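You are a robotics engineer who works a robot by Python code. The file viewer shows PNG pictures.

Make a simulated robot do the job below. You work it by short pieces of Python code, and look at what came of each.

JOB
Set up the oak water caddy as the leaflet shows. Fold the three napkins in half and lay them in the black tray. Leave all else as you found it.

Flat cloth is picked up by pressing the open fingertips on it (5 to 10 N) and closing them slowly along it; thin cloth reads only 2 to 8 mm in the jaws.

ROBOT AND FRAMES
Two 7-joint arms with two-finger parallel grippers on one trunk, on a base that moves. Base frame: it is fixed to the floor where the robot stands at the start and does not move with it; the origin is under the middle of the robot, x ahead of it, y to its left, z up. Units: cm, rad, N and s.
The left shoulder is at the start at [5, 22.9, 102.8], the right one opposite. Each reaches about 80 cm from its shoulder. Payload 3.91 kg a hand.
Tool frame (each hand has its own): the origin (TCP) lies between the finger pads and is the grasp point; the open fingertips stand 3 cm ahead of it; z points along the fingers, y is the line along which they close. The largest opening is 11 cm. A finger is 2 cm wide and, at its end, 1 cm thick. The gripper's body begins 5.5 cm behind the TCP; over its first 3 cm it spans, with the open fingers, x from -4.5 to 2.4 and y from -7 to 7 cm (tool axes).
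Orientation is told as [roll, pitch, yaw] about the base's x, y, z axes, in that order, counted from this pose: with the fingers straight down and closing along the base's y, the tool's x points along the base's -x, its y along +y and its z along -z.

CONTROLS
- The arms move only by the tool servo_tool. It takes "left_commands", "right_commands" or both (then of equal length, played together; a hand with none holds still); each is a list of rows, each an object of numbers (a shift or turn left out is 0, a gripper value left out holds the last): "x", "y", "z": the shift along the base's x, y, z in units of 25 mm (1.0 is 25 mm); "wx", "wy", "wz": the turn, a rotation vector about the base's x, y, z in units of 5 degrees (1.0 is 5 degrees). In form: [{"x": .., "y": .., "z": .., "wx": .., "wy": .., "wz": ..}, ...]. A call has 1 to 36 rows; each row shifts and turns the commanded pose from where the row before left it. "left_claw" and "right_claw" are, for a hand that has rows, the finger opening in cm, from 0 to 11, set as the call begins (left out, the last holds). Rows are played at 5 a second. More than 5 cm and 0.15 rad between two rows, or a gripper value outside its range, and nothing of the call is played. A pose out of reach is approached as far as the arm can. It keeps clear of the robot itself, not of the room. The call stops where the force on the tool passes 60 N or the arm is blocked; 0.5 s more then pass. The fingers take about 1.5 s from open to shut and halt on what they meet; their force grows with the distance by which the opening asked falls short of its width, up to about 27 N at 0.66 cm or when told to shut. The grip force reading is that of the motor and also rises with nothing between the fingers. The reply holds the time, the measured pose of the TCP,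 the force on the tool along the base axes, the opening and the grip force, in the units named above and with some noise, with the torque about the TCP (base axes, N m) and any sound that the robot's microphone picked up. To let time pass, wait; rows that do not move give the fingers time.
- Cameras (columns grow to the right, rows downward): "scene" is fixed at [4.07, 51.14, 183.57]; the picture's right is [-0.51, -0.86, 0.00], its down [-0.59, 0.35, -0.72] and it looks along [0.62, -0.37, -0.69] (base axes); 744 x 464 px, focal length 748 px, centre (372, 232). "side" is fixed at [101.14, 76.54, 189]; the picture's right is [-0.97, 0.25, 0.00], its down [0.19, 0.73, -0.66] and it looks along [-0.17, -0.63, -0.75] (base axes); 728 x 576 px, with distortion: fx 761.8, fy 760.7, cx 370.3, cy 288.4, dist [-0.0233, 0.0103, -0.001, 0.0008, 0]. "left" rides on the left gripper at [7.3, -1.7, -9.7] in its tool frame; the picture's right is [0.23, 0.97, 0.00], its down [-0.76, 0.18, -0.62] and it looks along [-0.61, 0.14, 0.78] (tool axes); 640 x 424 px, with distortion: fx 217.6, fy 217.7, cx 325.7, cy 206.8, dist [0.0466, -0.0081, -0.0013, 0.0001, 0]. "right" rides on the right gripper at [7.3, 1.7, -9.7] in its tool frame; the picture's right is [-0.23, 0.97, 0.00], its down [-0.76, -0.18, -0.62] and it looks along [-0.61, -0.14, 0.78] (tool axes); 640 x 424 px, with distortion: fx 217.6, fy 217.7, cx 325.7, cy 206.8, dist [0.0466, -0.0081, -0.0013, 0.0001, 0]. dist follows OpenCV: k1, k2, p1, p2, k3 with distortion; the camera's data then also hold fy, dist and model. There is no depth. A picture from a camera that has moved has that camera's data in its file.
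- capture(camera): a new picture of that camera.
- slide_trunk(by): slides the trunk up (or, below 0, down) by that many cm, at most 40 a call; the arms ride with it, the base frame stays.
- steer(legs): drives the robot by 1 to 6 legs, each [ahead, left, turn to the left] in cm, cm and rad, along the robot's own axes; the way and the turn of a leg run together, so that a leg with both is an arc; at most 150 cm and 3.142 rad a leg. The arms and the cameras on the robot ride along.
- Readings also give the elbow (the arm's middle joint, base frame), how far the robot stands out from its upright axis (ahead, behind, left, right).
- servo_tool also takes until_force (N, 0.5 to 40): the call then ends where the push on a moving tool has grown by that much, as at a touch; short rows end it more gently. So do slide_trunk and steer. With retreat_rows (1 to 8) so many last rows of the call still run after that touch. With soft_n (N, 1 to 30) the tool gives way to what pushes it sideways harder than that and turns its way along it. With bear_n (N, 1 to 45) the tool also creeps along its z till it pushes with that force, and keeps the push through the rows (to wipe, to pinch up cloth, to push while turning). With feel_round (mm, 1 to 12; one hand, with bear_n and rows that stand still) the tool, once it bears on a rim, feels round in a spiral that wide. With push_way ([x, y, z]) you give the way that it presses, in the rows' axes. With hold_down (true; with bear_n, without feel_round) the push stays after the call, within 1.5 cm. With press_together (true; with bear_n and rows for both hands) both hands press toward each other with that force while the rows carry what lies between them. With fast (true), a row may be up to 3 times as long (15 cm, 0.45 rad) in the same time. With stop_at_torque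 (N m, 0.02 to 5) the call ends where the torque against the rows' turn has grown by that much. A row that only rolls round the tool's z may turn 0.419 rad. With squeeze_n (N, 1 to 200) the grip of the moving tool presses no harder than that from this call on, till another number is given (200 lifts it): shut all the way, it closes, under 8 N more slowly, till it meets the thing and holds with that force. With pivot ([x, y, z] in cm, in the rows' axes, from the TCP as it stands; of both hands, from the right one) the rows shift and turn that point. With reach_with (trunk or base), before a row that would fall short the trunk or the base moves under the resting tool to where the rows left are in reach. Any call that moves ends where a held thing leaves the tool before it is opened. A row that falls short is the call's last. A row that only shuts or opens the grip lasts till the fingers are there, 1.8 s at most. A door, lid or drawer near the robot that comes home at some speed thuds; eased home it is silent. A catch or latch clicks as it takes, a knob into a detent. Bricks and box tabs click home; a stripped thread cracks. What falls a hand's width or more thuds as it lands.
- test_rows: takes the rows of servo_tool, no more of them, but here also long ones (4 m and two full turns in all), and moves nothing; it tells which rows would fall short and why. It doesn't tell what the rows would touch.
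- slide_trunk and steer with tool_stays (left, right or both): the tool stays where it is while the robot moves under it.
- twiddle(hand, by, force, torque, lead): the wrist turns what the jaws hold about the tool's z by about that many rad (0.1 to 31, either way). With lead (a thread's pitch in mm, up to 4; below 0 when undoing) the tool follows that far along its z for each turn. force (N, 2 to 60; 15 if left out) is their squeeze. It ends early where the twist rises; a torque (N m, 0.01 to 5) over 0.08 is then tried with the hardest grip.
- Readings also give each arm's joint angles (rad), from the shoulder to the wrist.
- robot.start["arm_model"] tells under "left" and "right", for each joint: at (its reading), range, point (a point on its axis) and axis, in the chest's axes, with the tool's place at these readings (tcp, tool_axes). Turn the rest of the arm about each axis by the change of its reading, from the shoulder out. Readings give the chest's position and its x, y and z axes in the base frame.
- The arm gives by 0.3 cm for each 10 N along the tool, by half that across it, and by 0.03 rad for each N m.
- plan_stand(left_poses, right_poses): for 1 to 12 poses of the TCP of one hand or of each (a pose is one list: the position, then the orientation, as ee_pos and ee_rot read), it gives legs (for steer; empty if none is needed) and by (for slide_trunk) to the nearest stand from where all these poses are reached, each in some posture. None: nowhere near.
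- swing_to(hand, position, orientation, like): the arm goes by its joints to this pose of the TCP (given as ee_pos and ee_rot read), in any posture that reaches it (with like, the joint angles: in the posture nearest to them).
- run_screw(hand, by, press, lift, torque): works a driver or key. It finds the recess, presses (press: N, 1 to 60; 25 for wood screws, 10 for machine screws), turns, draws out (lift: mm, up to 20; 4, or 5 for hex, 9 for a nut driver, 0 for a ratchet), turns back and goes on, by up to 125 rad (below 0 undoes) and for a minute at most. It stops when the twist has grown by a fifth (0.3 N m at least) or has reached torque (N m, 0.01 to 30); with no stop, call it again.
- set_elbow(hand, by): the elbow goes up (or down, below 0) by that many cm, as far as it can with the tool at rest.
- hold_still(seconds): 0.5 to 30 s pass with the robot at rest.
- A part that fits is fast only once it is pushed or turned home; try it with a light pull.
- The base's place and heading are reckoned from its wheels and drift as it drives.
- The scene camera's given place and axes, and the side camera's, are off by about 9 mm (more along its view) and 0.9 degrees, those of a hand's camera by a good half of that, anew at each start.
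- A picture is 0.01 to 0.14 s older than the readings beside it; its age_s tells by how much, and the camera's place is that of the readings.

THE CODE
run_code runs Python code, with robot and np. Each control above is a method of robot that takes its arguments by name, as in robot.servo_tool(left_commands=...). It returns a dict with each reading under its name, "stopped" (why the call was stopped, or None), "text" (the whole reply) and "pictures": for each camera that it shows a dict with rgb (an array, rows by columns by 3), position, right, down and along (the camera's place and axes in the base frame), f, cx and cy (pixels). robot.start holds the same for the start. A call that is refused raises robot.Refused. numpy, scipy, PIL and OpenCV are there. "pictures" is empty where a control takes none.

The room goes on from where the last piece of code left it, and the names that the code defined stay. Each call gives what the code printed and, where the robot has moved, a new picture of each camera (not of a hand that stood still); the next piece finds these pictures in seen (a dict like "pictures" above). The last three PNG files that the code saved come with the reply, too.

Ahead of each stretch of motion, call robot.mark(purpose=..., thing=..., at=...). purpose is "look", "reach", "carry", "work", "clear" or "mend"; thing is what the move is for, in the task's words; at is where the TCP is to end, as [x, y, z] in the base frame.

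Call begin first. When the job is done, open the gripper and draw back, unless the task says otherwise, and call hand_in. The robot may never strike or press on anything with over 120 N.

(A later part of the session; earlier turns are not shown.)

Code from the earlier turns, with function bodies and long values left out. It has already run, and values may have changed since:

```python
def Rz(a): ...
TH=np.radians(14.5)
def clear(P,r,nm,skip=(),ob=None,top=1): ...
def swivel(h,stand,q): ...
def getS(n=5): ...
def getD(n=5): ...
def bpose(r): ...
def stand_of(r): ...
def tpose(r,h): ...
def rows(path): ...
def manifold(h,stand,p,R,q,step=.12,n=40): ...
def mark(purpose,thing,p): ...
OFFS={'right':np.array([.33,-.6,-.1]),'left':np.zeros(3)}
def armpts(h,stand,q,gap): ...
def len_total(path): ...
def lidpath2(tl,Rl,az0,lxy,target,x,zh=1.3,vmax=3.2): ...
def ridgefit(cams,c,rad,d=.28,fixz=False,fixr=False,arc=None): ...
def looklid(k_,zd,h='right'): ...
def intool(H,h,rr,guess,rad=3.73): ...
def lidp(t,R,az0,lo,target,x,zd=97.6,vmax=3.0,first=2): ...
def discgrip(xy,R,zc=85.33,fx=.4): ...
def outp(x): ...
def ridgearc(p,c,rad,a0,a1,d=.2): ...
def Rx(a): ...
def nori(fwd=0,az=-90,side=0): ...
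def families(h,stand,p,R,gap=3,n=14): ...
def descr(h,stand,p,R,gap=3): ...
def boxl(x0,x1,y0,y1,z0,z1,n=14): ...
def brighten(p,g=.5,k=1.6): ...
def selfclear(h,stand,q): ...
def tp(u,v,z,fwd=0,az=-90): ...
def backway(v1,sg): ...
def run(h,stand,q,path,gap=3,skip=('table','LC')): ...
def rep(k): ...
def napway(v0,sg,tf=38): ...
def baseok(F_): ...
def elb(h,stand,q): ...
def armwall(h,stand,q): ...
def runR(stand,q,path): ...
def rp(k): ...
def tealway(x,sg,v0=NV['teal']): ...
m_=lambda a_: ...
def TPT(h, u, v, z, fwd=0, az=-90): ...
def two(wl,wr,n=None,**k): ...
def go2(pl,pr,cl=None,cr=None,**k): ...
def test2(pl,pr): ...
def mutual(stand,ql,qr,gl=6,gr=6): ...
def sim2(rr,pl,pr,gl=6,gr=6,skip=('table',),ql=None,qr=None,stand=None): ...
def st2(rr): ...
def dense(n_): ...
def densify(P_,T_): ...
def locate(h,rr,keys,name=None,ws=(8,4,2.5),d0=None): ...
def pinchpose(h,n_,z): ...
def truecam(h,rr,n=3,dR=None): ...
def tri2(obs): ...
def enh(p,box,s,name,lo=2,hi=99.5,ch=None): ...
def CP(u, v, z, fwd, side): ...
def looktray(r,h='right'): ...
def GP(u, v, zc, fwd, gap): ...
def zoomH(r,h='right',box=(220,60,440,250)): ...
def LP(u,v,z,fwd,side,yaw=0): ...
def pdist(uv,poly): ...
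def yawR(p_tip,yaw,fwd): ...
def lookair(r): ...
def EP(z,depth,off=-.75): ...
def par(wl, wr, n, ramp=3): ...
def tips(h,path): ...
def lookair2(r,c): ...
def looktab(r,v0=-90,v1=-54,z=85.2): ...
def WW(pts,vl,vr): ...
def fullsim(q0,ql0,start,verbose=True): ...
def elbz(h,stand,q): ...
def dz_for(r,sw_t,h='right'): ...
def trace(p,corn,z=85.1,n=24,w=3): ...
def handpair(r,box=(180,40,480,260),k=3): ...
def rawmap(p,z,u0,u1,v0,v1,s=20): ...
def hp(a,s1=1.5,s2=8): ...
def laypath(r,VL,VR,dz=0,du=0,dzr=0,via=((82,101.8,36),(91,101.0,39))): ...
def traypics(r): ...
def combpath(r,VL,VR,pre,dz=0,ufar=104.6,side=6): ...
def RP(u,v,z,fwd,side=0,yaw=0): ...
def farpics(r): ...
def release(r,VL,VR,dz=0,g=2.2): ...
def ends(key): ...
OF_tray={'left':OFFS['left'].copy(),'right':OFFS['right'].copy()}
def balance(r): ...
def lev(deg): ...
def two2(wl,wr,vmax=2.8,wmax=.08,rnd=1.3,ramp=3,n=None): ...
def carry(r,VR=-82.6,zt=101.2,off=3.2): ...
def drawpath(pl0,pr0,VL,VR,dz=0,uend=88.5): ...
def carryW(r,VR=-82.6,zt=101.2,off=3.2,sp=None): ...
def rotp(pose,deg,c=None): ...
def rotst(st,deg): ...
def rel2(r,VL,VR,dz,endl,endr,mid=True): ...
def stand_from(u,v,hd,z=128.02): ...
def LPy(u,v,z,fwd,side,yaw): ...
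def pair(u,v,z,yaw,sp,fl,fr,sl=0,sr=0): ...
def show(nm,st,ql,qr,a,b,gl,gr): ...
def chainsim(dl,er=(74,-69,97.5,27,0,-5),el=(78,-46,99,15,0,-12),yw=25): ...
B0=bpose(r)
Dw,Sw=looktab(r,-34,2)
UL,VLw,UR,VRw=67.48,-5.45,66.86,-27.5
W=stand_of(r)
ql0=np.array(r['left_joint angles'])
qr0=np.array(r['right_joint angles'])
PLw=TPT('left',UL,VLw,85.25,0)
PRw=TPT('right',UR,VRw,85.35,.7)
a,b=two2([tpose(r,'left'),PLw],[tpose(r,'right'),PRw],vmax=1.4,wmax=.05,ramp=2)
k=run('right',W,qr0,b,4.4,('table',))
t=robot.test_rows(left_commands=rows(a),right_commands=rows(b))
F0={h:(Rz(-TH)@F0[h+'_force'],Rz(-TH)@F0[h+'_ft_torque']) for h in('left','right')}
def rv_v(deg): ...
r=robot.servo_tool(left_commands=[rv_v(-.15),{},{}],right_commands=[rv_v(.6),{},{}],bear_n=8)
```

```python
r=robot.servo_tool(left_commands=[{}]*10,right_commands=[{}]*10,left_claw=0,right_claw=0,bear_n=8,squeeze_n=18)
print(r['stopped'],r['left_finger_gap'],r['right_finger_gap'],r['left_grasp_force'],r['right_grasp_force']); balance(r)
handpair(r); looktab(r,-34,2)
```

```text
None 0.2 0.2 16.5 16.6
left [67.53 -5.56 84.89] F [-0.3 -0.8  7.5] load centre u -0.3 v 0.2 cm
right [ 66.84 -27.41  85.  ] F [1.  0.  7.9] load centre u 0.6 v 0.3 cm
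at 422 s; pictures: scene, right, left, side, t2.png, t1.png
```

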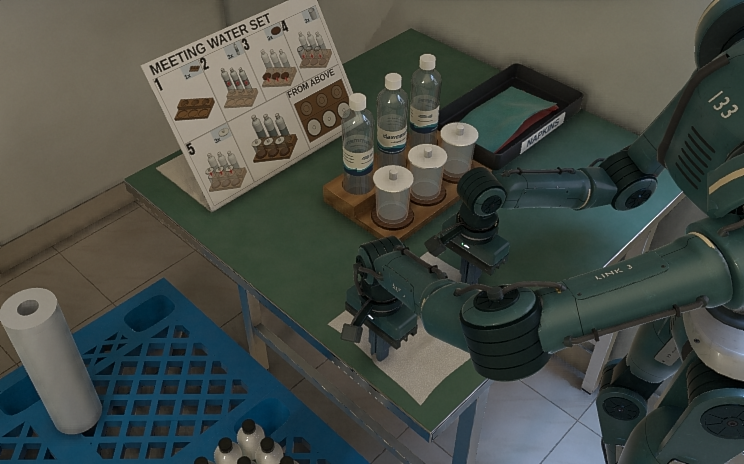

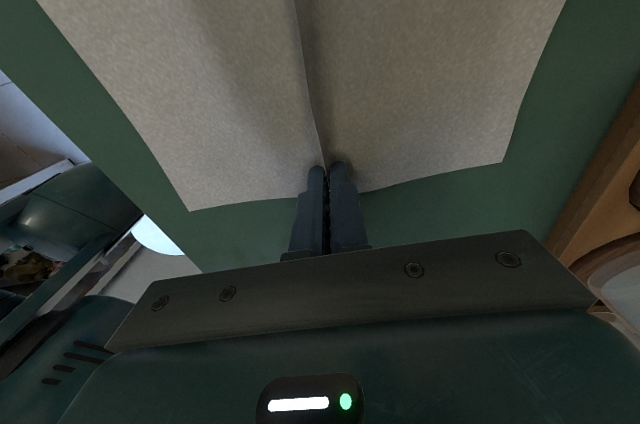

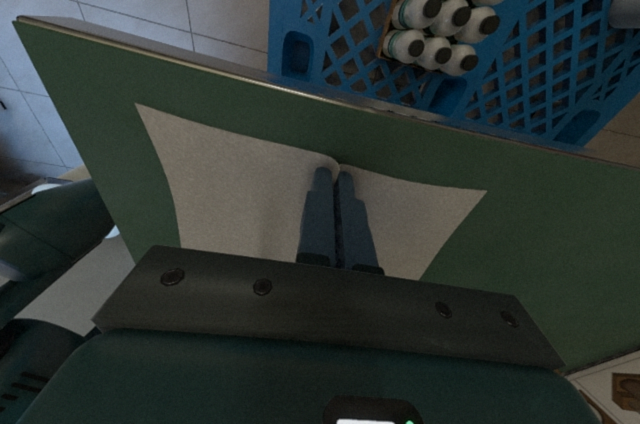

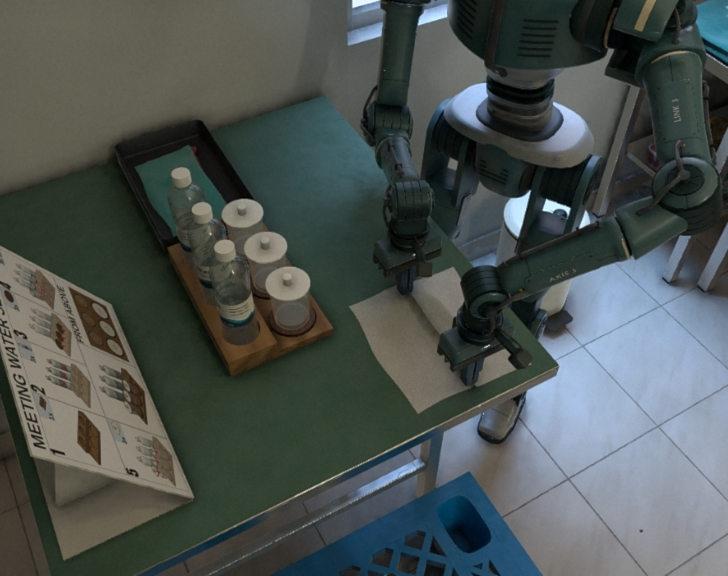

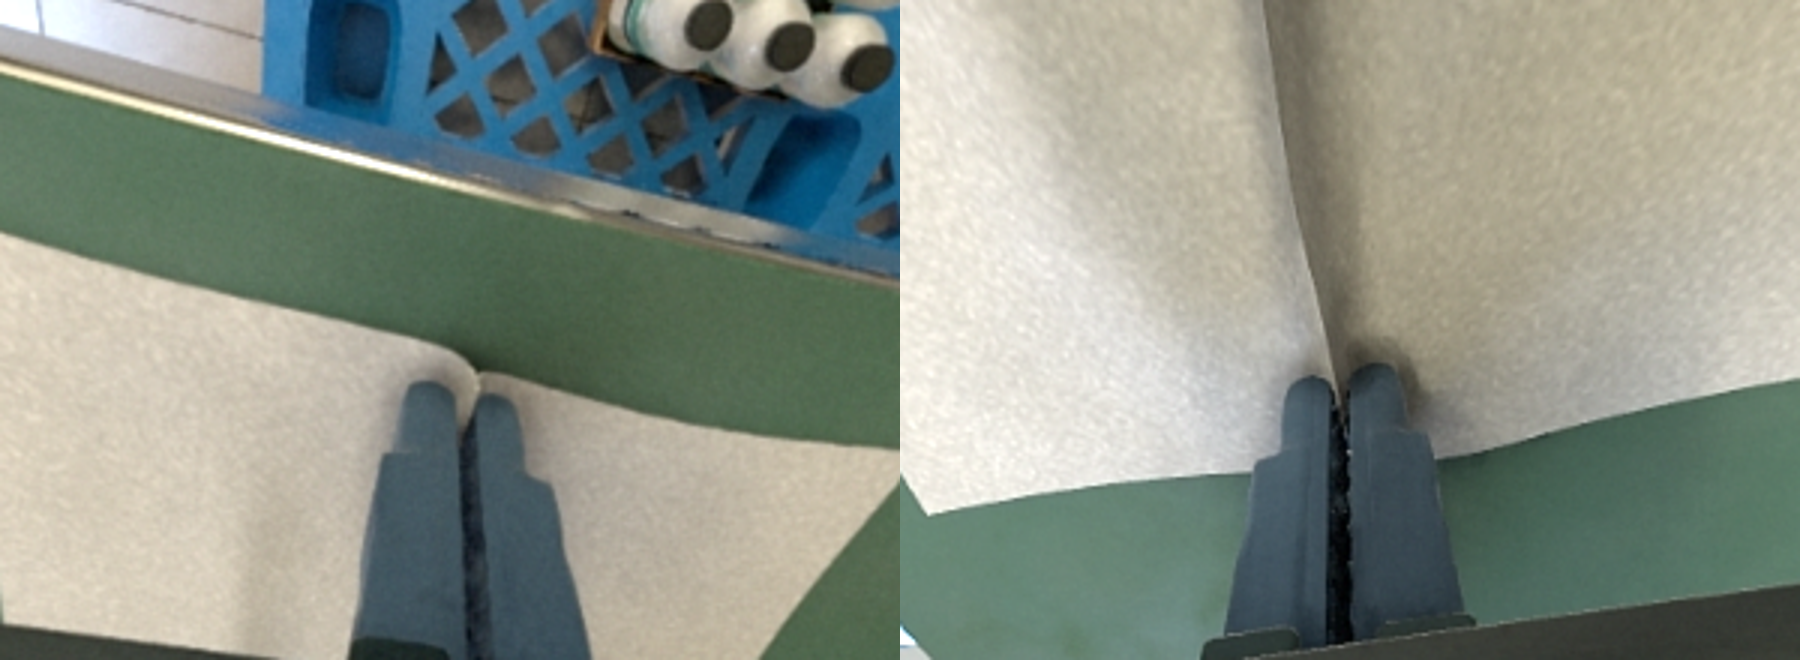

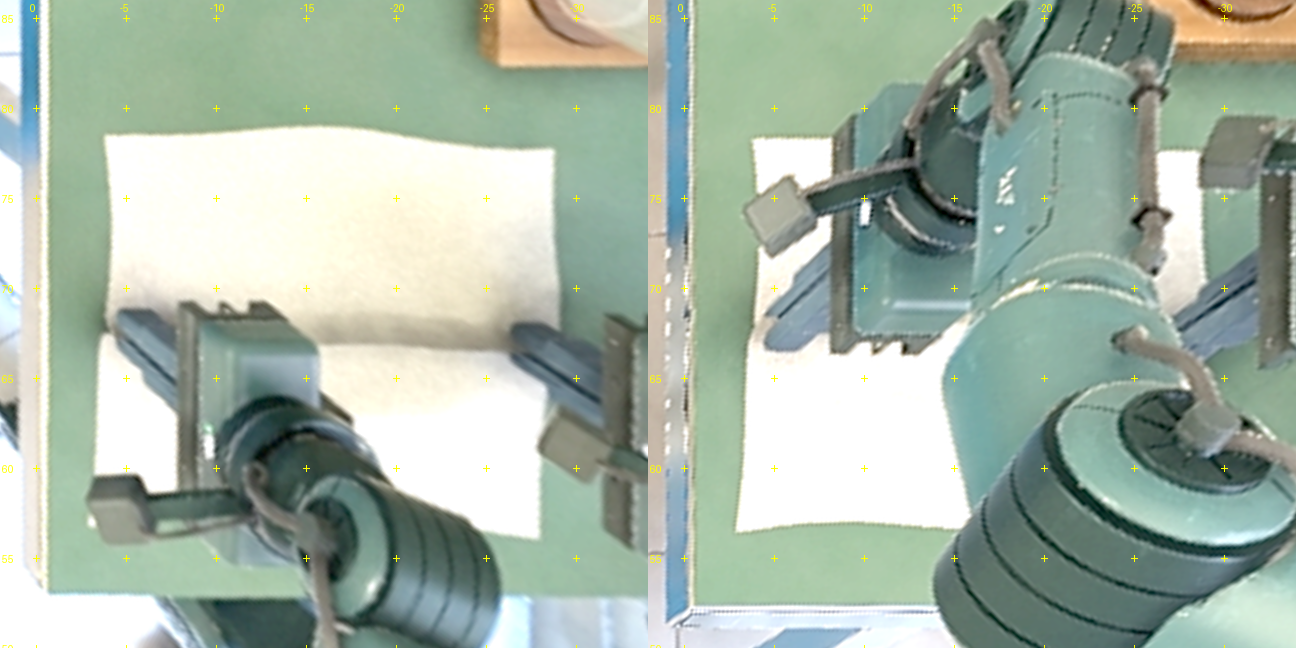

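```python
W=stand_of(r); BC=bpose(r)[:2]; BW=bpose(r); ql0=np.array(r['left_joint angles']); qr0=np.array(r['right_joint angles'])
dl=np.degrees(BW[2]-B0[2]); print(dl,BW,B0)
OFW={k:v.copy() for k,v in OFFS.items()}
def liftpath(yw=25,sp=21.6,end=(67.5,-19.5,100.5),fr=32):
    P=[pair(67.7,-16.5,88.5,-1.6,sp+.1,5,11),pair(68.8,-16.8,94.5,0,sp,12,23),pair(68.8,-17.8,98.7,yw*.4,sp,18,30),pair(*end,yw,sp,20,fr)]
    return two2([tpose(r,'left')]+[p[0] for p in P],[tpose(r,'right')]+[p[1] for p in P],vmax=2.4,wmax=.07)
def carry2(s0,sp=21.6,zt=101.5,off=3.2,VR=-82.6):
    VC=VR+sp/2
    P=[pair(76.5,-57,zt,-8,sp,27,34,0,-2),pair(79.5,VC+8,zt,-2,sp,33,36,2,-3),pair(85,VC+off,zt,0,sp,41,41,5,-4),pair(92,VC+off*.8,zt,0,sp,48,48,7,-4),pair(98,VC+.3,zt,0,sp,55,55,8,-4),pair(103.85,VC,zt-.4,-.8,sp,63,63,8,-4),pair(103.85,VC,98.6,-.8,sp,63,63,8,-4)]
    return two2([s0[0]]+[p[0] for p in P],[s0[1]]+[p[1] for p in P])
for yw,end in((25,(67.5,-19.5,100.5)),(18,(67.5,-19.5,100.5)),(30,(68.5,-18.5,100.5))):
    OFFS.update({k:v.copy() for k,v in OFW.items()})
    a3,b3=liftpath(yw,end=end); ql,qr=show('lift',W,ql0,qr0,a3,b3,.2,.2)
    print([ (d,clear(*armpts('left',rotst(W,-d),ql,.2),('table',)),clear(*armpts('right',rotst(W,-d),qr,.2),('table',))) for d in(20,32,44)])
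    s0=(rotp(a3[-1],-dl),rotp(b3[-1],-dl)); OFFS.update({k:v.copy() for k,v in OF_tray.items()}); print(tips('left',[s0[0]]),tips('right',[s0[1]]))
    a4,b4=carry2(s0); show('carry',rotst(W,-dl),ql,qr,a4,b4,.2,.2)
OFFS.update({k:v.copy() for k,v in OFW.items()})
```

```text
44.51882068166496 [ 31.31 -45.34   0.47] [ 31.59 -45.28  -0.31]
lift 16 rows
 L mg 0.38 sp 0.12 cl (20.1, 'cadL', 'body', 0) self 9.8 wall 61.4 tab 18.8 sw [-77, -78, -79, -81, -82, -83] 
 R mg 0.03 sp 0.22 cl (10.5, 'lidL', 'body', 0) self 0.9 wall 20.0 tab 8.1 sw [169, 168, 174, 179, 174, 172]
   mutual (6.4, 'body', 'cam') ew 20.0 [ 1.55  0.88 -1.79  2.13  1.09 -1.28 -0.26] [ 0.34 -0.09 -0.67  2.05 -0.24 -1.94  2.16] sw 172
[(20, (12.6, 'lidL', 'finger'), (10.2, 'lidM', 'finger')), (32, (8.0, 'lidL', 'finger'), (10.6, 'lidR', 'finger')), (44, (6.6, 'lidM', 'finger'), (14.9, 'wall', 'upper'))]
[[ 79.36 -42.37 100.52]] [[ 71.48 -62.67 100.5 ]]
carry 20 rows
 L mg 0.34 sp 0.13 cl (2.1, 'B2', 'cam', 20) self 4.9 wall 22.9 tab 20.2 sw [-83, -84, -84, -83, -79, -76, -72] 
 R mg 0.07 sp 0.19 cl (3.6, 'wall', 'wrist', 17) self 2.7 wall 3.6 tab 12.5 sw [172, 169, 165, 162, 162, 163, 164]
   mutual (4.5, 'body', 'cam') ew 5.1 [ 1.36 -0.07 -1.99  0.74  0.47 -1.05  0.09] [ 1.03 -0.02 -0.31  0.47  0.49 -0.39  1.23] sw 164
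lift 14 rows
 L mg 0.43 sp 0.13 cl (20.1, 'cadL', 'body', 0) self 9.8 wall 61.4 tab 18.8 sw [-77, -78, -79, -81, -83] 
 R mg 0.03 sp 0.24 cl (10.5, 'lidL', 'body', 0) self 0.8 wall 20.0 tab 7.9 sw [169, 168, 176, -179, 176]
   mutual (6.5, 'body', 'cam') ew 20.0 [ 1.56  0.88 -1.79  2.08  1.13 -1.22 -0.43] [ 0.29 -0.16 -0.69  2.05 -0.38 -1.97  2.22] sw 176
[(20, (11.6, 'lidL', 'finger'), (11.2, 'lidM', 'finger')), (32, (7.0, 'lidL', 'finger'), (11.6, 'lidR', 'finger')), (44, (5.9, 'lidM', 'finger'), (14.9, 'wall', 'upper'))]
[[ 80.57 -42.89 100.52]] [[ 70.27 -62.15 100.5 ]]
carry 21 rows
 L mg 0.34 sp 0.13 cl (2.1, 'B2', 'cam', 21) self 4.9 wall 22.9 tab 20.2 sw [-83, -83, -85, -84, -81, -77, -73, -72] 
 R mg 0.04 sp 0.19 cl (3.6, 'wall', 'wrist', 18) self 1.9 wall 3.6 tab 12.5 sw [176, 173, 169, 165, 164, 165, 167, 166]
   mutual (4.5, 'body', 'cam') ew 6.0 [ 1.36 -0.06 -1.99  0.74  0.47 -1.05  0.09] [ 1.02 -0.03 -0.27  0.47  0.47 -0.4   1.21] sw 166
lift 17 rows
 L mg 0.40 sp 0.11 cl (20.1, 'cadL', 'body', 0) self 9.8 wall 61.4 tab 18.8 sw [-77, -78, -79, -81, -82, -83] 
 R mg 0.03 sp 0.23 cl (10.5, 'lidL', 'body', 0) self 0.9 wall 20.0 tab 8.5 sw [169, 168, 175, 177, 173, 170]
   mutual (6.3, 'body', 'cam') ew 20.0 [ 1.55  0.87 -1.78  2.11  1.09 -1.31 -0.18] [ 0.39 -0.07 -0.64  1.99 -0.14 -1.88  2.11] sw 169
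[(20, (12.5, 'lidL', 'finger'), (8.2, 'lidM', 'finger')), (32, (7.6, 'lidL', 'finger'), (8.7, 'lidR', 'finger')), (44, (6.2, 'lidM', 'finger'), (13.7, 'trayN', 'finger'))]
[[ 79.87 -42.09 100.52]] [[ 73.8  -62.93 100.5 ]]
carry 19 rows
 L mg 0.34 sp 0.13 cl (2.1, 'B2', 'cam', 19) self 4.9 wall 22.9 tab 20.2 sw [-83, -84, -84, -82, -78, -74, -72] 
 R mg 0.13 sp 0.19 cl (3.6, 'wall', 'wrist', 16) self 3.0 wall 3.6 tab 12.3 sw [169, 166, 162, 160, 161, 163, 163]
   mutual (4.5, 'body', 'cam') ew 4.7 [ 1.36 -0.07 -1.99  0.74  0.47 -1.05  0.09] [ 1.03 -0.01 -0.33  0.47  0.5  -0.39  1.24] sw 163
at 422 s; pictures: none, as the robot has not moved
```

```python
def liftpath(V,sp=21.6):
    P=[pair(u,v,z,yw,sp+(.1 if i==0 else 0),fl,fr,0,sr) for i,(u,v,z,yw,fl,fr,sr) in enumerate(V)]
    return two2([tpose(r,'left')]+[p[0] for p in P],[tpose(r,'right')]+[p[1] for p in P],vmax=2.4,wmax=.07)
V1=[(67.9,-16.4,88.3,-1,6,13,2),(69.6,-16,94,4,14,27,5),(70.2,-16.3,98.2,14,19,34,5),(69.5,-17.5,100,28,22,36,2)]
V2=[(68.1,-16.3,88.3,0,7,15,3),(70.2,-15.7,94,6,16,30,6),(71,-15.8,98.2,16,22,37,6),(70,-17,99.8,30,25,38,2)]
for V in (V1,V2):
    OFFS.update({k:v.copy() for k,v in OFW.items()})
    a3,b3=liftpath(V); ql,qr=show('lift',W,ql0,qr0,a3,b3,.2,.2); k=run('right',W,qr0,b3,.2,('table',)); print(np.c_[k['Q'],[selfclear('right',W,q) for q in k['Q']]])
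    print([ (d,clear(*armpts('left',rotst(W,-d),ql,.2),('table',)),clear(*armpts('right',rotst(W,-d),qr,.2),('table',))) for d in(20,32,44)])
    print(robot.test_rows(left_commands=rows(a3),right_commands=rows(b3))['text'][:300])
    s0=(rotp(a3[-1],-dl),rotp(b3[-1],-dl)); OFFS.update({k:v.copy() for k,v in OF_tray.items()}); print(tips('left',[s0[0]]),tips('right',[s0[1]]))
    a4,b4=carry2(s0); show('carry',rotst(W,-dl),ql,qr,a4,b4,.2,.2)
OFFS.update({k:v.copy() for k,v in OFW.items()})
```

```text
lift 17 rows
 L mg 0.44 sp 0.11 cl (20.1, 'cadL', 'body', 0) self 9.8 wall 61.4 tab 18.8 sw [-77, -78, -79, -80, -82, -83] 
 R mg 0.11 sp 0.06 cl (10.1, 'lidL', 'finger', 16) self 2.6 wall 20.0 tab 8.5 sw [169, 168, 164, 159, 154, 150]
   mutual (6.9, 'body', 'cam') ew 20.0 [ 1.53  0.87 -1.79  2.07  1.05 -1.26 -0.24] [ 0.56  0.15 -0.86  1.98  0.08 -1.8   2.47] sw 149
[[ 0.38 -0.11 -0.68  1.52  0.16 -1.87  2.76  2.65]
 [ 0.38 -0.11 -0.68  1.53  0.15 -1.87  2.76  2.66]
 [ 0.38 -0.1  -0.7   1.55  0.13 -1.87  2.78  2.68]
 [ 0.38 -0.09 -0.73  1.59  0.09 -1.88  2.8   2.73]
 [ 0.38 -0.09 -0.76  1.63  0.04 -1.88  2.82  2.79]
 [ 0.38 -0.08 -0.79  1.68  0.   -1.89  2.84  2.88]
 [ 0.39 -0.06 -0.82  1.72 -0.03 -1.9   2.84  3.02]
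 [ 0.41 -0.05 -0.84  1.76 -0.06 -1.9   2.83  3.19]
 [ 0.43 -0.03 -0.86  1.79 -0.09 -1.9   2.82  3.37]
 [ 0.45 -0.02 -0.88  1.83 -0.1  -1.9   2.8   3.59]
 [ 0.47  0.01 -0.89  1.86 -0.1  -1.89  2.76  3.87]
 [ 0.49  0.03 -0.89  1.9  -0.08 -1.88  2.71  4.17]
 [ 0.51  0.06 -0.89  1.93 -0.06 -1.86  2.66  4.46]
 [ 0.53  0.09 -0.88  1.95 -0.02 -1.85  2.61  4.74]
 [ 0.54  0.11 -0.88  1.96  0.01 -1.83  2.55  5.02]
 [ 0.55  0.13 -0.87  1.97  0.05 -1.81  2.51  5.25]
 [ 0.56  0.15 -0.87  1.98  0.07 -1.8   2.48  5.39]
 [ 0.56  0.15 -0.86  1.98  0.08 -1.8   2.47  5.44]]
[(20, (11.3, 'lidL', 'finger'), (7.2, 'lidM', 'finger')), (32, (6.0, 'lidL', 'finger'), (7.6, 'lidR', 'finger')), (44, (4.9, 'lidM', 'finger'), (6.6, 'wall', 'elbow'))]
every row is in reach
[[ 81.65 -42.17 100.02]] [[ 74.85 -62.82 100.  ]]
carry 19 rows
 L mg 0.34 sp 0.14 cl (2.1, 'B2', 'cam', 19) self 4.9 wall 22.9 tab 20.2 sw [-83, -84, -85, -82, -78, -75, -72] 
 R mg 0.21 sp 0.19 cl (-2.1, 'wall', 'elbow', 9) self 5.4 wall -2.1 tab 13.3 sw [149, 146, 141, 139, 141, 143, 144]
   mutual (4.5, 'body', 'cam') ew -2.1 [ 1.36 -0.06 -1.98  0.74  0.47 -1.05  0.09] [ 1.06  0.05 -0.65  0.47  0.65 -0.35  1.42] sw 144
lift 18 rows
 L mg 0.42 sp 0.11 cl (20.1, 'cadL', 'body', 0) self 9.8 wall 61.4 tab 18.8 sw [-77, -77, -78, -80, -81, -83, -84] 
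 R mg 0.14 sp 0.06 cl (9.4, 'lidL', 'finger', 18) self 2.6 wall 20.0 tab 8.4 sw [169, 168, 165, 160, 154, 150, 148]
   mutual (6.9, 'body', 'cam') ew 20.0 [ 1.51  0.88 -1.79  2.1   0.96 -1.27 -0.16] [ 0.57  0.17 -0.87  1.97  0.08 -1.73  2.45] sw 148
[[ 0.38 -0.11 -0.68  1.52  0.16 -1.87  2.76  2.65]
 [ 0.38 -0.11 -0.68  1.53  0.15 -1.87  2.76  2.66]
 [ 0.38 -0.1  -0.7   1.55  0.13 -1.87  2.77  2.7 ]
 [ 0.38 -0.09 -0.73  1.59  0.1  -1.87  2.79  2.76]
 [ 0.37 -0.08 -0.76  1.63  0.05 -1.86  2.81  2.84]
 [ 0.37 -0.07 -0.79  1.67  0.01 -1.86  2.83  2.94]
 [ 0.38 -0.06 -0.81  1.71 -0.03 -1.86  2.83  3.07]
 [ 0.4  -0.04 -0.84  1.74 -0.06 -1.86  2.83  3.24]
 [ 0.41 -0.02 -0.86  1.77 -0.09 -1.85  2.82  3.42]
 [ 0.43 -0.01 -0.88  1.8  -0.11 -1.84  2.81  3.61]
 [ 0.45  0.01 -0.89  1.84 -0.12 -1.83  2.78  3.85]
 [ 0.47  0.04 -0.9   1.87 -0.11 -1.82  2.74  4.13]
 [ 0.49  0.06 -0.9   1.9  -0.09 -1.8   2.69  4.42]
 [ 0.51  0.09 -0.89  1.92 -0.07 -1.79  2.64  4.71]
 [ 0.53  0.11 -0.89  1.94 -0.03 -1.77  2.59  4.97]
 [ 0.55  0.13 -0.88  1.95  0.01 -1.75  2.53  5.23]
 [ 0.56  0.15 -0.88  1.96  0.05 -1.74  2.49  5.44]
 [ 0.57  0.17 -0.87  1.96  0.07 -1.73  2.46  5.57]
 [ 0.57  0.17 -0.87  1.97  0.08 -1.73  2.45  5.61]]
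[(20, (11.2, 'lidL', 'finger'), (6.3, 'lidM', 'finger')), (32, (5.7, 'lidL', 'finger'), (6.7, 'lidR', 'finger')), (44, (4.5, 'lidM', 'finger'), (6.1, 'wall', 'elbow'))]
every row is in reach
[[ 81.99 -42.07  99.82]] [[ 75.92 -62.91  99.8 ]]
carry 19 rows
 L mg 0.34 sp 0.13 cl (2.1, 'B2', 'cam', 19) self 4.9 wall 22.9 tab 20.2 sw [-84, -85, -86, -83, -79, -75, -73] 
 R mg 0.25 sp 0.19 cl (-2.3, 'wall', 'elbow', 9) self 5.6 wall -2.3 tab 13.5 sw [148, 145, 140, 139, 140, 143, 144]
   mutual (4.5, 'body', 'cam') ew -2.3 [ 1.35 -0.06 -1.97  0.74  0.46 -1.05  0.08] [ 1.06  0.05 -0.66  0.47  0.65 -0.35  1.43] sw 144
at 422 s; pictures: scene, side
```

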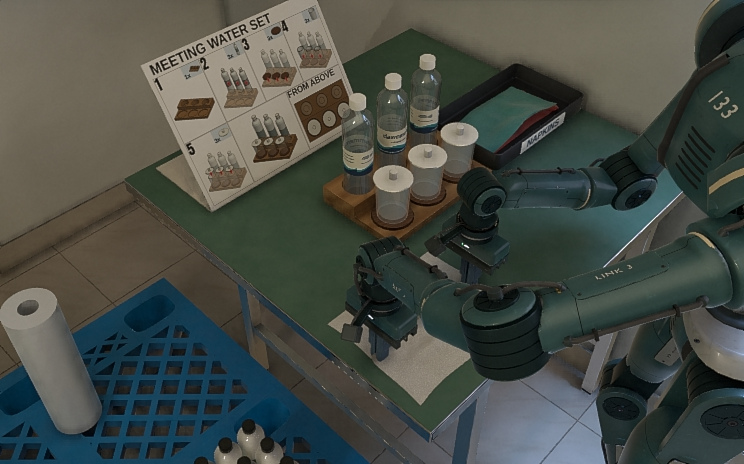

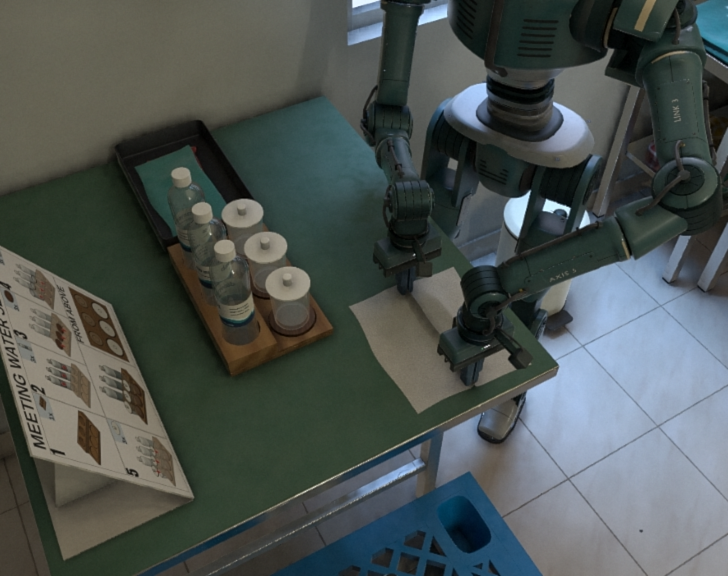

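```python
V3=[(67.9,-16.4,88.3,-1,6,13,2),(69.4,-16.1,94,3,14,27,5),(69.6,-16.6,98.2,13,18,34,5),(67.8,-18.7,100,32,20,37,2)]
OFFS.update({k:v.copy() for k,v in OFW.items()})
a3,b3=liftpath(V3); ql,qr=show('lift',W,ql0,qr0,a3,b3,.2,.2)
print([ (d,clear(*armpts('left',rotst(W,-d),ql,.2),('table',)),clear(*armpts('right',rotst(W,-d),qr,.2),('table',))) for d in(20,32,44)])
print(np.c_[tips('left',a3),tips('right',b3),np.linalg.norm(tips('left',a3)-tips('right',b3),axis=1)])
s0=(rotp(a3[-1],-dl),rotp(b3[-1],-dl)); OFFS.update({k:v.copy() for k,v in OF_tray.items()}); print(tips('left',[s0[0]]),tips('right',[s0[1]]))
a4,b4=carry2(s0); F2=rotst(W,-dl)
for q in manifold('right',F2,*s0[1],qr,step=.1,n=10):
    s=swivel('right',F2,q)%360
    if 145<s<175: print('sw %.0f self %.1f'%(s,selfclear('right',F2,q)),rp(runR(F2,q,b4)))
OFFS.update({k:v.copy() for k,v in OFW.items()})
```

```text
lift 18 rows
 L mg 0.36 sp 0.12 cl (20.1, 'cadL', 'body', 0) self 9.8 wall 61.4 tab 18.8 sw [-77, -78, -79, -80, -82, -83, -84] 
 R mg 0.10 sp 0.05 cl (10.5, 'lidL', 'body', 0) self 2.6 wall 20.0 tab 8.5 sw [169, 168, 164, 159, 154, 150, 148]
   mutual (6.9, 'body', 'cam') ew 20.0 [ 1.53  0.87 -1.79  2.15  1.06 -1.33 -0.11] [ 0.54  0.2  -0.88  2.06  0.1  -1.77  2.44] sw 148
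[(20, (13.2, 'lidL', 'finger'), (8.3, 'lidM', 'finger')), (32, (8.2, 'lidL', 'finger'), (8.7, 'lidR', 'finger')), (44, (6.5, 'lidM', 'finger'), (5.4, 'wall', 'elbow'))]
[[ 67.53  -5.56  84.89  66.84 -27.41  85.    21.87]
 [ 67.56  -5.56  85.06  66.89 -27.41  85.17  21.86]
 [ 67.64  -5.56  85.59  67.02 -27.38  85.67  21.83]
 [ 67.79  -5.56  86.46  67.24 -27.34  86.52  21.79]
 [ 67.96  -5.55  87.52  67.52 -27.29  87.55  21.74]
 [ 68.14  -5.53  88.74  67.91 -27.22  88.74  21.69]
 [ 68.33  -5.47  90.18  68.46 -27.13  90.18  21.66]
 [ 68.53  -5.41  91.69  69.05 -27.03  91.69  21.63]
 [ 68.67  -5.37  93.19  69.66 -26.95  93.19  21.6 ]
 [ 68.5   -5.46  94.65  70.3  -26.94  94.65  21.55]
 [ 68.02  -5.69  96.05  70.98 -27.    96.05  21.52]
 [ 67.43  -5.98  97.37  71.63 -27.09  97.37  21.52]
 [ 66.65  -6.44  98.27  72.13 -27.2   98.27  21.47]
 [ 65.67  -7.1   98.73  72.47 -27.34  98.73  21.35]
 [ 64.64  -7.8   99.09  72.77 -27.49  99.09  21.3 ]
 [ 63.62  -8.49  99.46  73.07 -27.64  99.46  21.35]
 [ 62.76  -9.08  99.76  73.32 -27.76  99.76  21.46]
 [ 62.25  -9.42  99.94  73.47 -27.83  99.94  21.56]
 [ 62.08  -9.54 100.    73.52 -27.86 100.    21.6 ]]
[[ 78.86 -41.65 100.02]] [[ 73.52 -62.67 100.  ]]
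sw 148 self 5.8 mg 0.23 sp 0.19 self 5.8 wall -2.3 sw [148, 146, 143, 140, 139, 139, 140, 142, 144, 144]
sw 152 self 5.4 mg 0.22 sp 0.19 self 5.4 wall -1.2 sw [151, 150, 147, 144, 142, 143, 144, 145, 147, 147]
sw 156 self 5.0 mg 0.21 sp 0.19 self 5.0 wall 0.0 sw [155, 154, 151, 148, 146, 146, 148, 149, 150, 151]
sw 159 self 4.6 mg 0.21 sp 0.19 self 4.6 wall 1.2 sw [159, 158, 154, 152, 150, 150, 151, 152, 154, 154]
sw 163 self 4.1 mg 0.20 sp 0.19 self 4.1 wall 2.5 sw [163, 161, 158, 156, 154, 154, 155, 156, 157, 157]
sw 167 self 3.6 mg 0.20 sp 0.19 self 3.6 wall 3.8 sw [167, 165, 162, 159, 158, 158, 159, 160, 161, 161]
sw 171 self 3.1 mg 0.20 sp 0.19 self 3.1 wall 5.1 sw [170, 169, 166, 163, 162, 161, 162, 163, 164, 164]
sw 175 self 2.0 mg 0.21 sp 0.19 self 2.0 wall 6.3 sw [174, 173, 170, 167, 166, 165, 166, 167, 167, 167]
at 422 s; pictures: none, as the robot has not moved
```

```python
mark('work','white napkin',a3[-1][0])
r=go2(a3,b3)
print(r['stopped'],r['left_force'],r['right_force'],r['left_finger_gap'],r['right_finger_gap'],tips('left',[tpose(r,'left')]),tips('right',[tpose(r,'right')]),swivel('right',stand_of(r),np.array(r['right_joint angles'])),r['right_joint angles'],stand_of(r))
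```

```text
None [-0.1, 0.3, 1.1] [-0.9, 0.1, -0.3] 0.2 0.2 [[62.04 -9.53 99.7 ]] [[ 73.5  -27.88  99.65]] 163.8604838137661 [0.367, 0.044, -0.712, 2.053, -0.084, -1.766, 2.204] (np.float64(31.364586686653645), np.float64(-45.38880591043775), np.float64(26.928467208482783), np.float64(128.05))
at 426 s; pictures: scene, right, left, side
```

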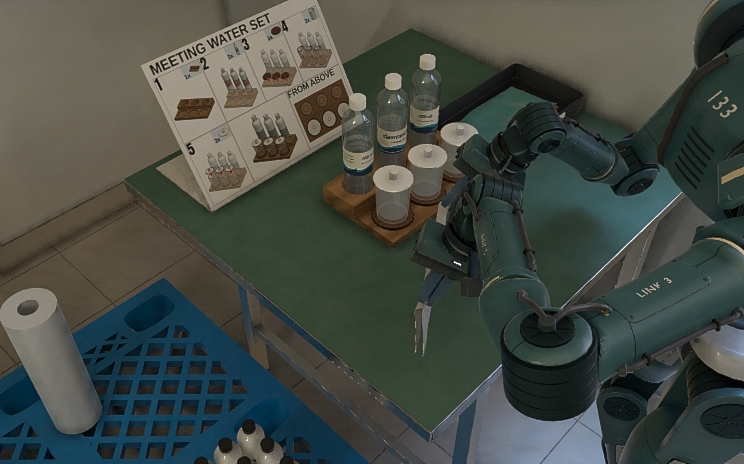

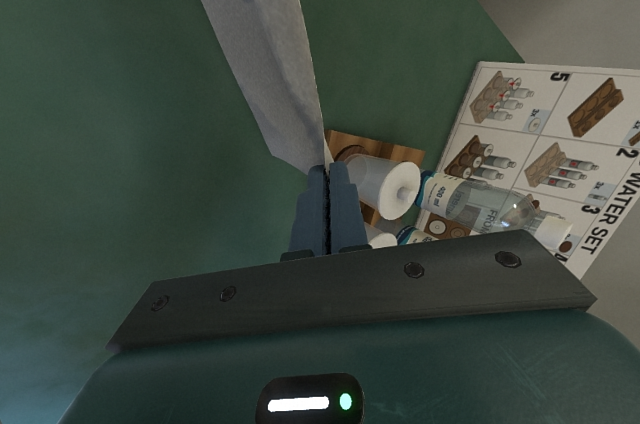

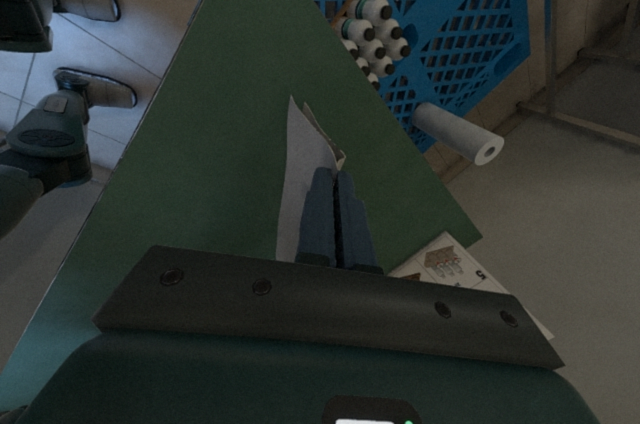

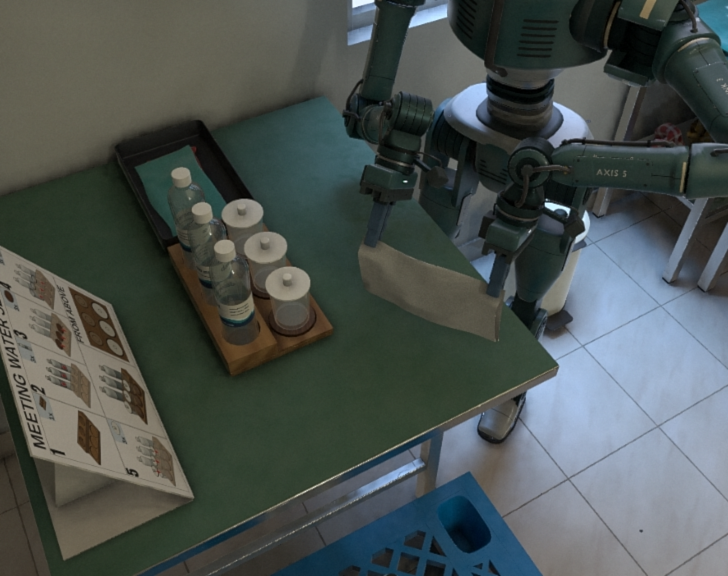

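```python
W=stand_of(r); ql0=np.array(r['left_joint angles']); qr0=np.array(r['right_joint angles'])
cl=[(d,clear(*armpts('left',rotst(W,-d),ql0,.2),('table',)),clear(*armpts('right',rotst(W,-d),qr0,.2),('table',))) for d in(10,20,32,45)]; print(cl)
mark('carry','white napkin',rotp(tpose(r,'left'),-45)[0])
r=robot.steer(legs=[[0,0,float(-np.radians(44.9))]])
print(r['stopped'],stand_of(r),bpose(r),r['left_finger_gap'],r['right_finger_gap'],r['stops so far'] if 'stops so far' in r else '')
```

```text
[(10, (20.4, 'lidL', 'finger'), (8.9, 'lidM', 'finger')), (20, (13.1, 'lidL', 'finger'), (8.1, 'lidM', 'finger')), (32, (8.0, 'lidL', 'finger'), (8.5, 'lidR', 'finger')), (45, (6.4, 'lidM', 'finger'), (11.0, 'wall', 'elbow'))]
None (np.float64(31.36959428673473), np.float64(-45.36944295763019), np.float64(-17.601325819762266), np.float64(128.05)) [ 31.2  -45.16  -0.31] 0.2 0.2 3
at 429 s; pictures: scene, right, left, side
```

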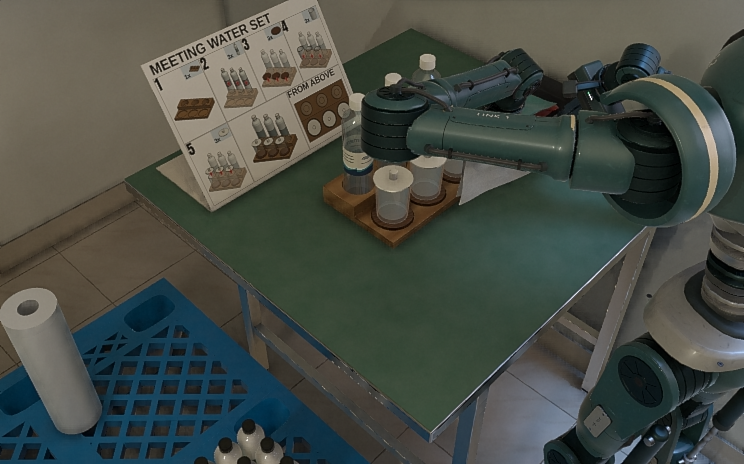

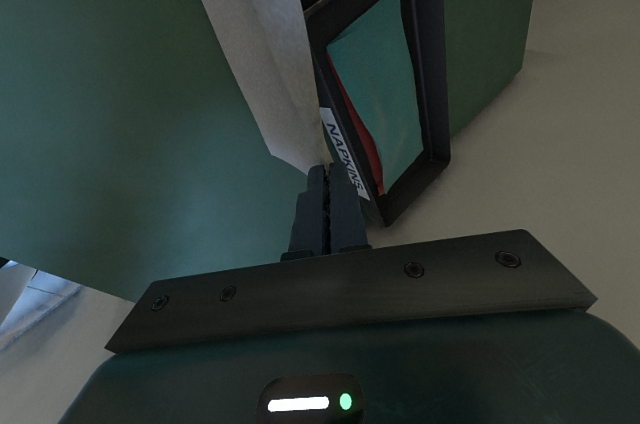

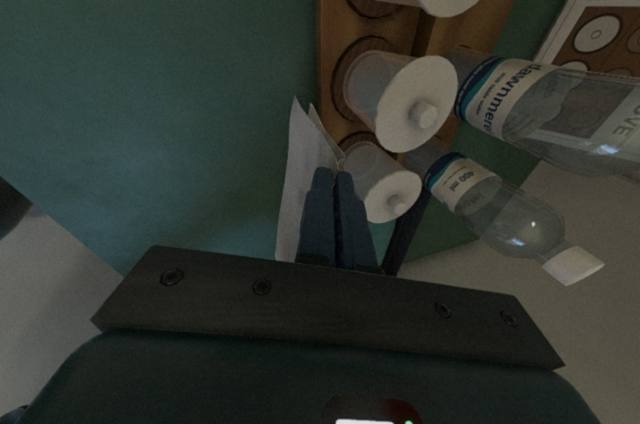

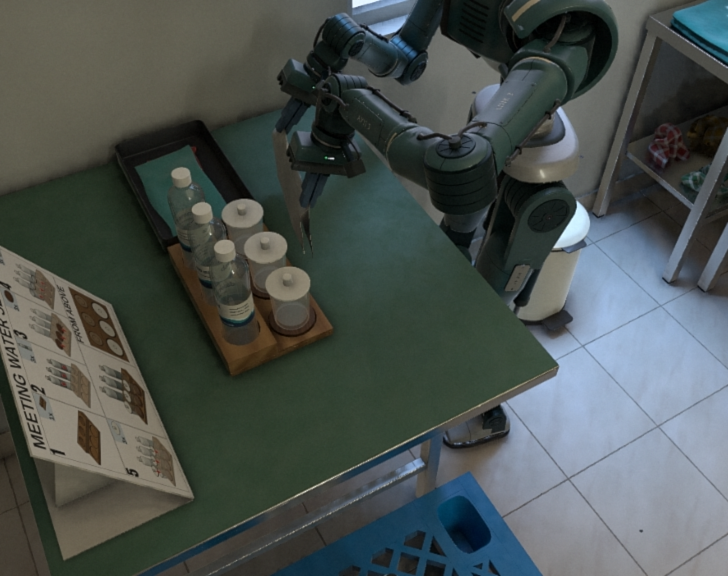

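```python
OFFS.update({k:v.copy() for k,v in OF_tray.items()})
F=stand_of(r); ql0=np.array(r['left_joint angles']); qr0=np.array(r['right_joint angles'])
o2=locate('right',r,['trayRim'],'t2.png',ws=(5,3,2))
Dn=getD(6); Sn=getS(6)
import cv2
def shift(A,B,box):
    x0,y0,x1,y1=box; g=lambda I:cv2.cvtColor(np.clip(I['rgb'],0,255).astype(np.float32),cv2.COLOR_RGB2GRAY)[y0:y1,x0:x1]
    w=np.eye(2,3,dtype=np.float32); cc,w=cv2.findTransformECC(g(A),g(B),w,cv2.MOTION_TRANSLATION); return round(cc,3),w[:,2]
print('side hip',shift(Dw,Dn,(505,135,580,185)),'thigh',shift(Dw,Dn,(500,190,570,290)),'foot',shift(Dw,Dn,(445,405,512,448)),'caddy',shift(Dw,Dn,(210,300,320,375)))
print('scene hip',shift(Sw,Sn,(650,270,735,365)),'thigh',shift(Sw,Sn,(580,350,690,440)),'caddy',shift(Sw,Sn,(320,170,420,245)))
s0=(tpose(r,'left'),tpose(r,'right')); print(tips('left',[s0[0]]),tips('right',[s0[1]]))
a4,b4=carry2(s0); show('carry',F,ql0,qr0,a4,b4,.2,.2)
print(np.c_[tips('left',a4),tips('right',b4),np.linalg.norm(tips('left',a4)-tips('right',b4),axis=1)])
print(robot.test_rows(left_commands=rows(a4),right_commands=rows(b4))['text'][:300])
```

```text
right n 65 res 0.11 true-told tips [-1.16 -1.1  -0.28] rot deg [ 0.6   0.3  -0.06]
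side hip (0.971, array([ 0.01, -0.15], dtype=float32)) thigh (0.999, array([-0.14, -0.06], dtype=float32)) foot (0.999, array([-0.08,  0.04], dtype=float32)) caddy (0.999, array([-0.06, -0.03], dtype=float32))
scene hip (0.994, array([-0.07, -0.49], dtype=float32)) thigh (0.99, array([ 0.05, -0.34], dtype=float32)) caddy (0.999, array([-0.03, -0.01], dtype=float32))
[[ 78.92 -41.59  99.72]] [[ 73.49 -62.66  99.6 ]]
carry 19 rows
 L mg 0.34 sp 0.13 cl (2.1, 'B2', 'cam', 19) self 4.9 wall 22.9 tab 20.2 sw [-84, -85, -85, -83, -78, -75, -72] 
 R mg 0.20 sp 0.19 cl (2.7, 'wall', 'elbow', 9) self 4.0 wall 2.7 tab 12.9 sw [163, 160, 156, 154, 155, 157, 158]
   mutual (4.5, 'body', 'cam') ew 2.7 [ 1.35 -0.06 -1.98  0.74  0.46 -1.05  0.09] [ 1.02  0.01 -0.42  0.49  0.53 -0.39  1.3 ] sw 158
[[ 78.92 -41.59  99.72  73.49 -62.66  99.6   21.75]
 [ 78.85 -41.96  99.86  73.61 -63.05  99.75  21.73]
 [ 78.64 -43.07 100.28  73.97 -64.24 100.2   21.68]
 [ 78.34 -44.92 100.92  74.6  -66.21 100.88  21.62]
 [ 78.37 -47.13 101.39  75.59 -68.53 101.39  21.58]
 [ 78.86 -49.33 101.5   76.87 -70.81 101.49  21.57]
 [ 79.54 -51.5  101.5   78.26 -73.04 101.5   21.58]
 [ 80.65 -53.5  101.5   79.92 -75.08 101.5   21.59]
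 [ 82.32 -55.27 101.5   81.92 -76.86 101.5   21.6 ]
 [ 84.22 -56.84 101.5   84.07 -78.44 101.5   21.6 ]
 [ 86.52 -57.8  101.5   86.5  -79.4  101.5   21.6 ]
 [ 89.18 -58.19 101.5   89.18 -79.79 101.5   21.6 ]
 [ 91.88 -58.62 101.5   91.88 -80.22 101.5   21.6 ]
 [ 94.5  -59.39 101.5   94.5  -80.99 101.5   21.6 ]
 [ 97.09 -60.24 101.48  97.07 -81.84 101.48  21.6 ]
 [ 99.74 -60.73 101.37  99.65 -82.33 101.37  21.6 ]
 [102.25 -60.91 101.   102.04 -82.51 101.    21.6 ]
 [103.57 -60.98  99.99 103.29 -82.58  99.99  21.6 ]
 [103.92 -61.    98.97 103.62 -82.59  98.97  21.6 ]
 [104.   -61.    98.6  103.7  -82.6   98.6   21.6 ]]
every row is in reach
at 429 s; pictures: scene, side, t2.png
```

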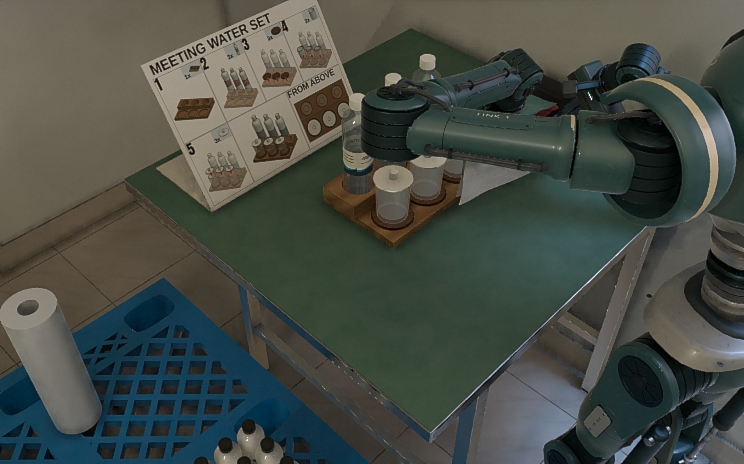

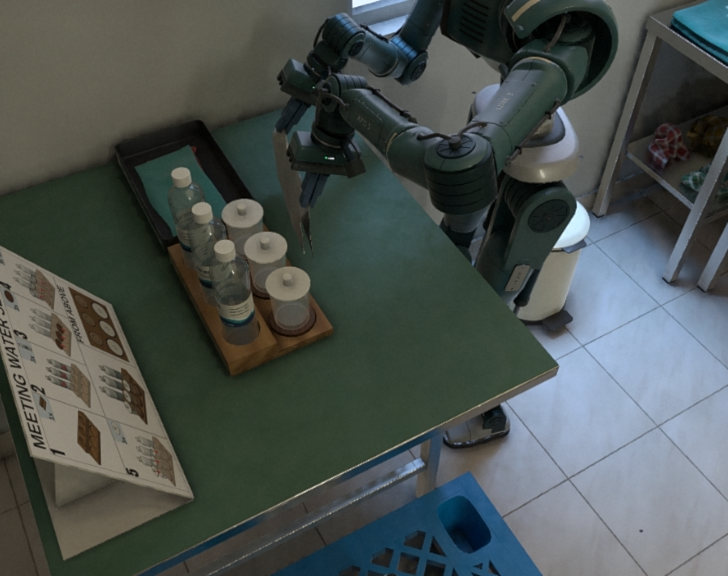

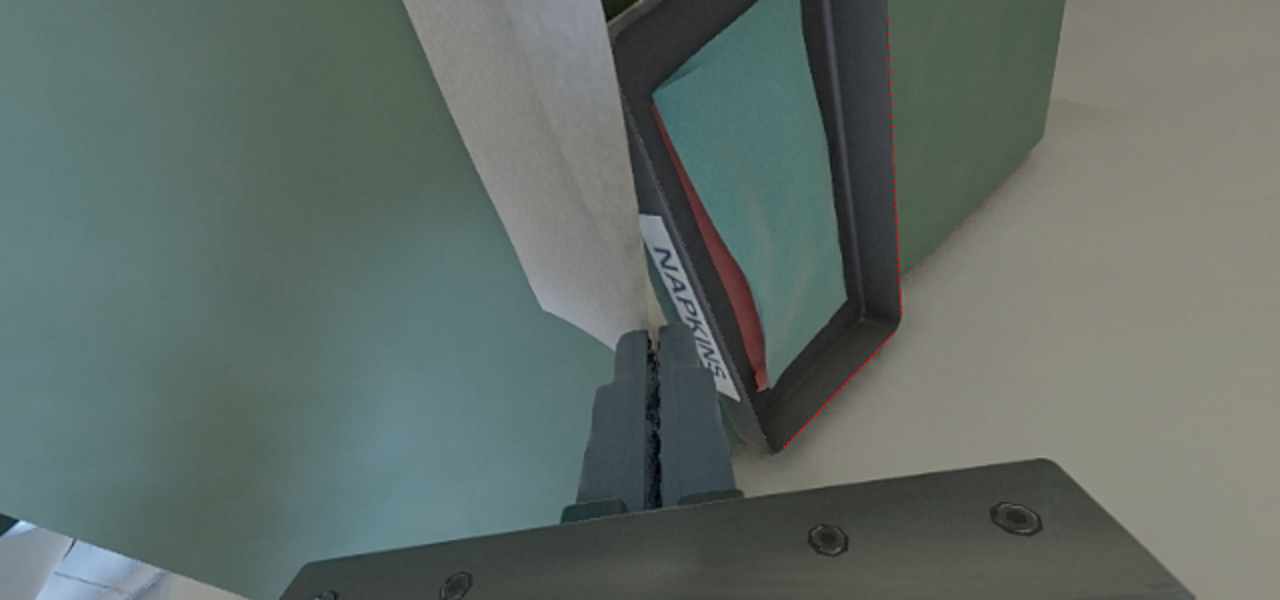

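```python
VL,VR=-61.0,-82.6
mark('carry','white napkin',a4[-1][0])
r=go2(a4,b4)
print(r['stopped'],r['left_force'],r['right_force'],r['left_finger_gap'],r['right_finger_gap'],tips('left',[tpose(r,'left')]),tips('right',[tpose(r,'right')]),swivel('right',stand_of(r),np.array(r['right_joint angles'])),r['right_joint angles'],stand_of(r))
farpics(r)
a,b=drawpath(tpose(r,'left'),tpose(r,'right'),VL,VR,dz=1.0); qq=sim2(r,a,b,.2,.2)
```

```text
None [-0.2, 0.0, 1.4] [-0.9, 0.4, -0.5] 0.2 0.2 [[103.98 -61.08  98.56]] [[103.68 -82.73  98.59]] 159.32084154758556 [1.021, 0.009, -0.398, 0.499, 0.527, -0.396, 1.286] (np.float64(31.376771963097973), np.float64(-45.38162823407451), np.float64(-17.624210881116376), np.float64(127.95))
18 rows
 L mg 0.32 sp 0.05 cl (2.2, 'B2', 'cam', 0) self 4.7 wall 22.5 tab 18.3 sw [-74, -75, -78, -82, -86, -89, -90] 
 R mg 0.41 sp 0.08 cl (2.5, 'trayN', 'finger', 18) self 5.4 wall 2.6 tab 17.2 sw [159, 159, 158, 157, 156, 154, 154]
 elbow-wall 4.4 mutual (4.8, 'body', 'cam') 
 ql [ 1.24  0.08 -1.72  1.05  0.96 -1.19 -0.11] qr [ 0.84  0.14 -0.45  0.88  0.44 -1.24  1.51]
at 434 s; pictures: scene, right, left, side, t2.png, t1.png
```

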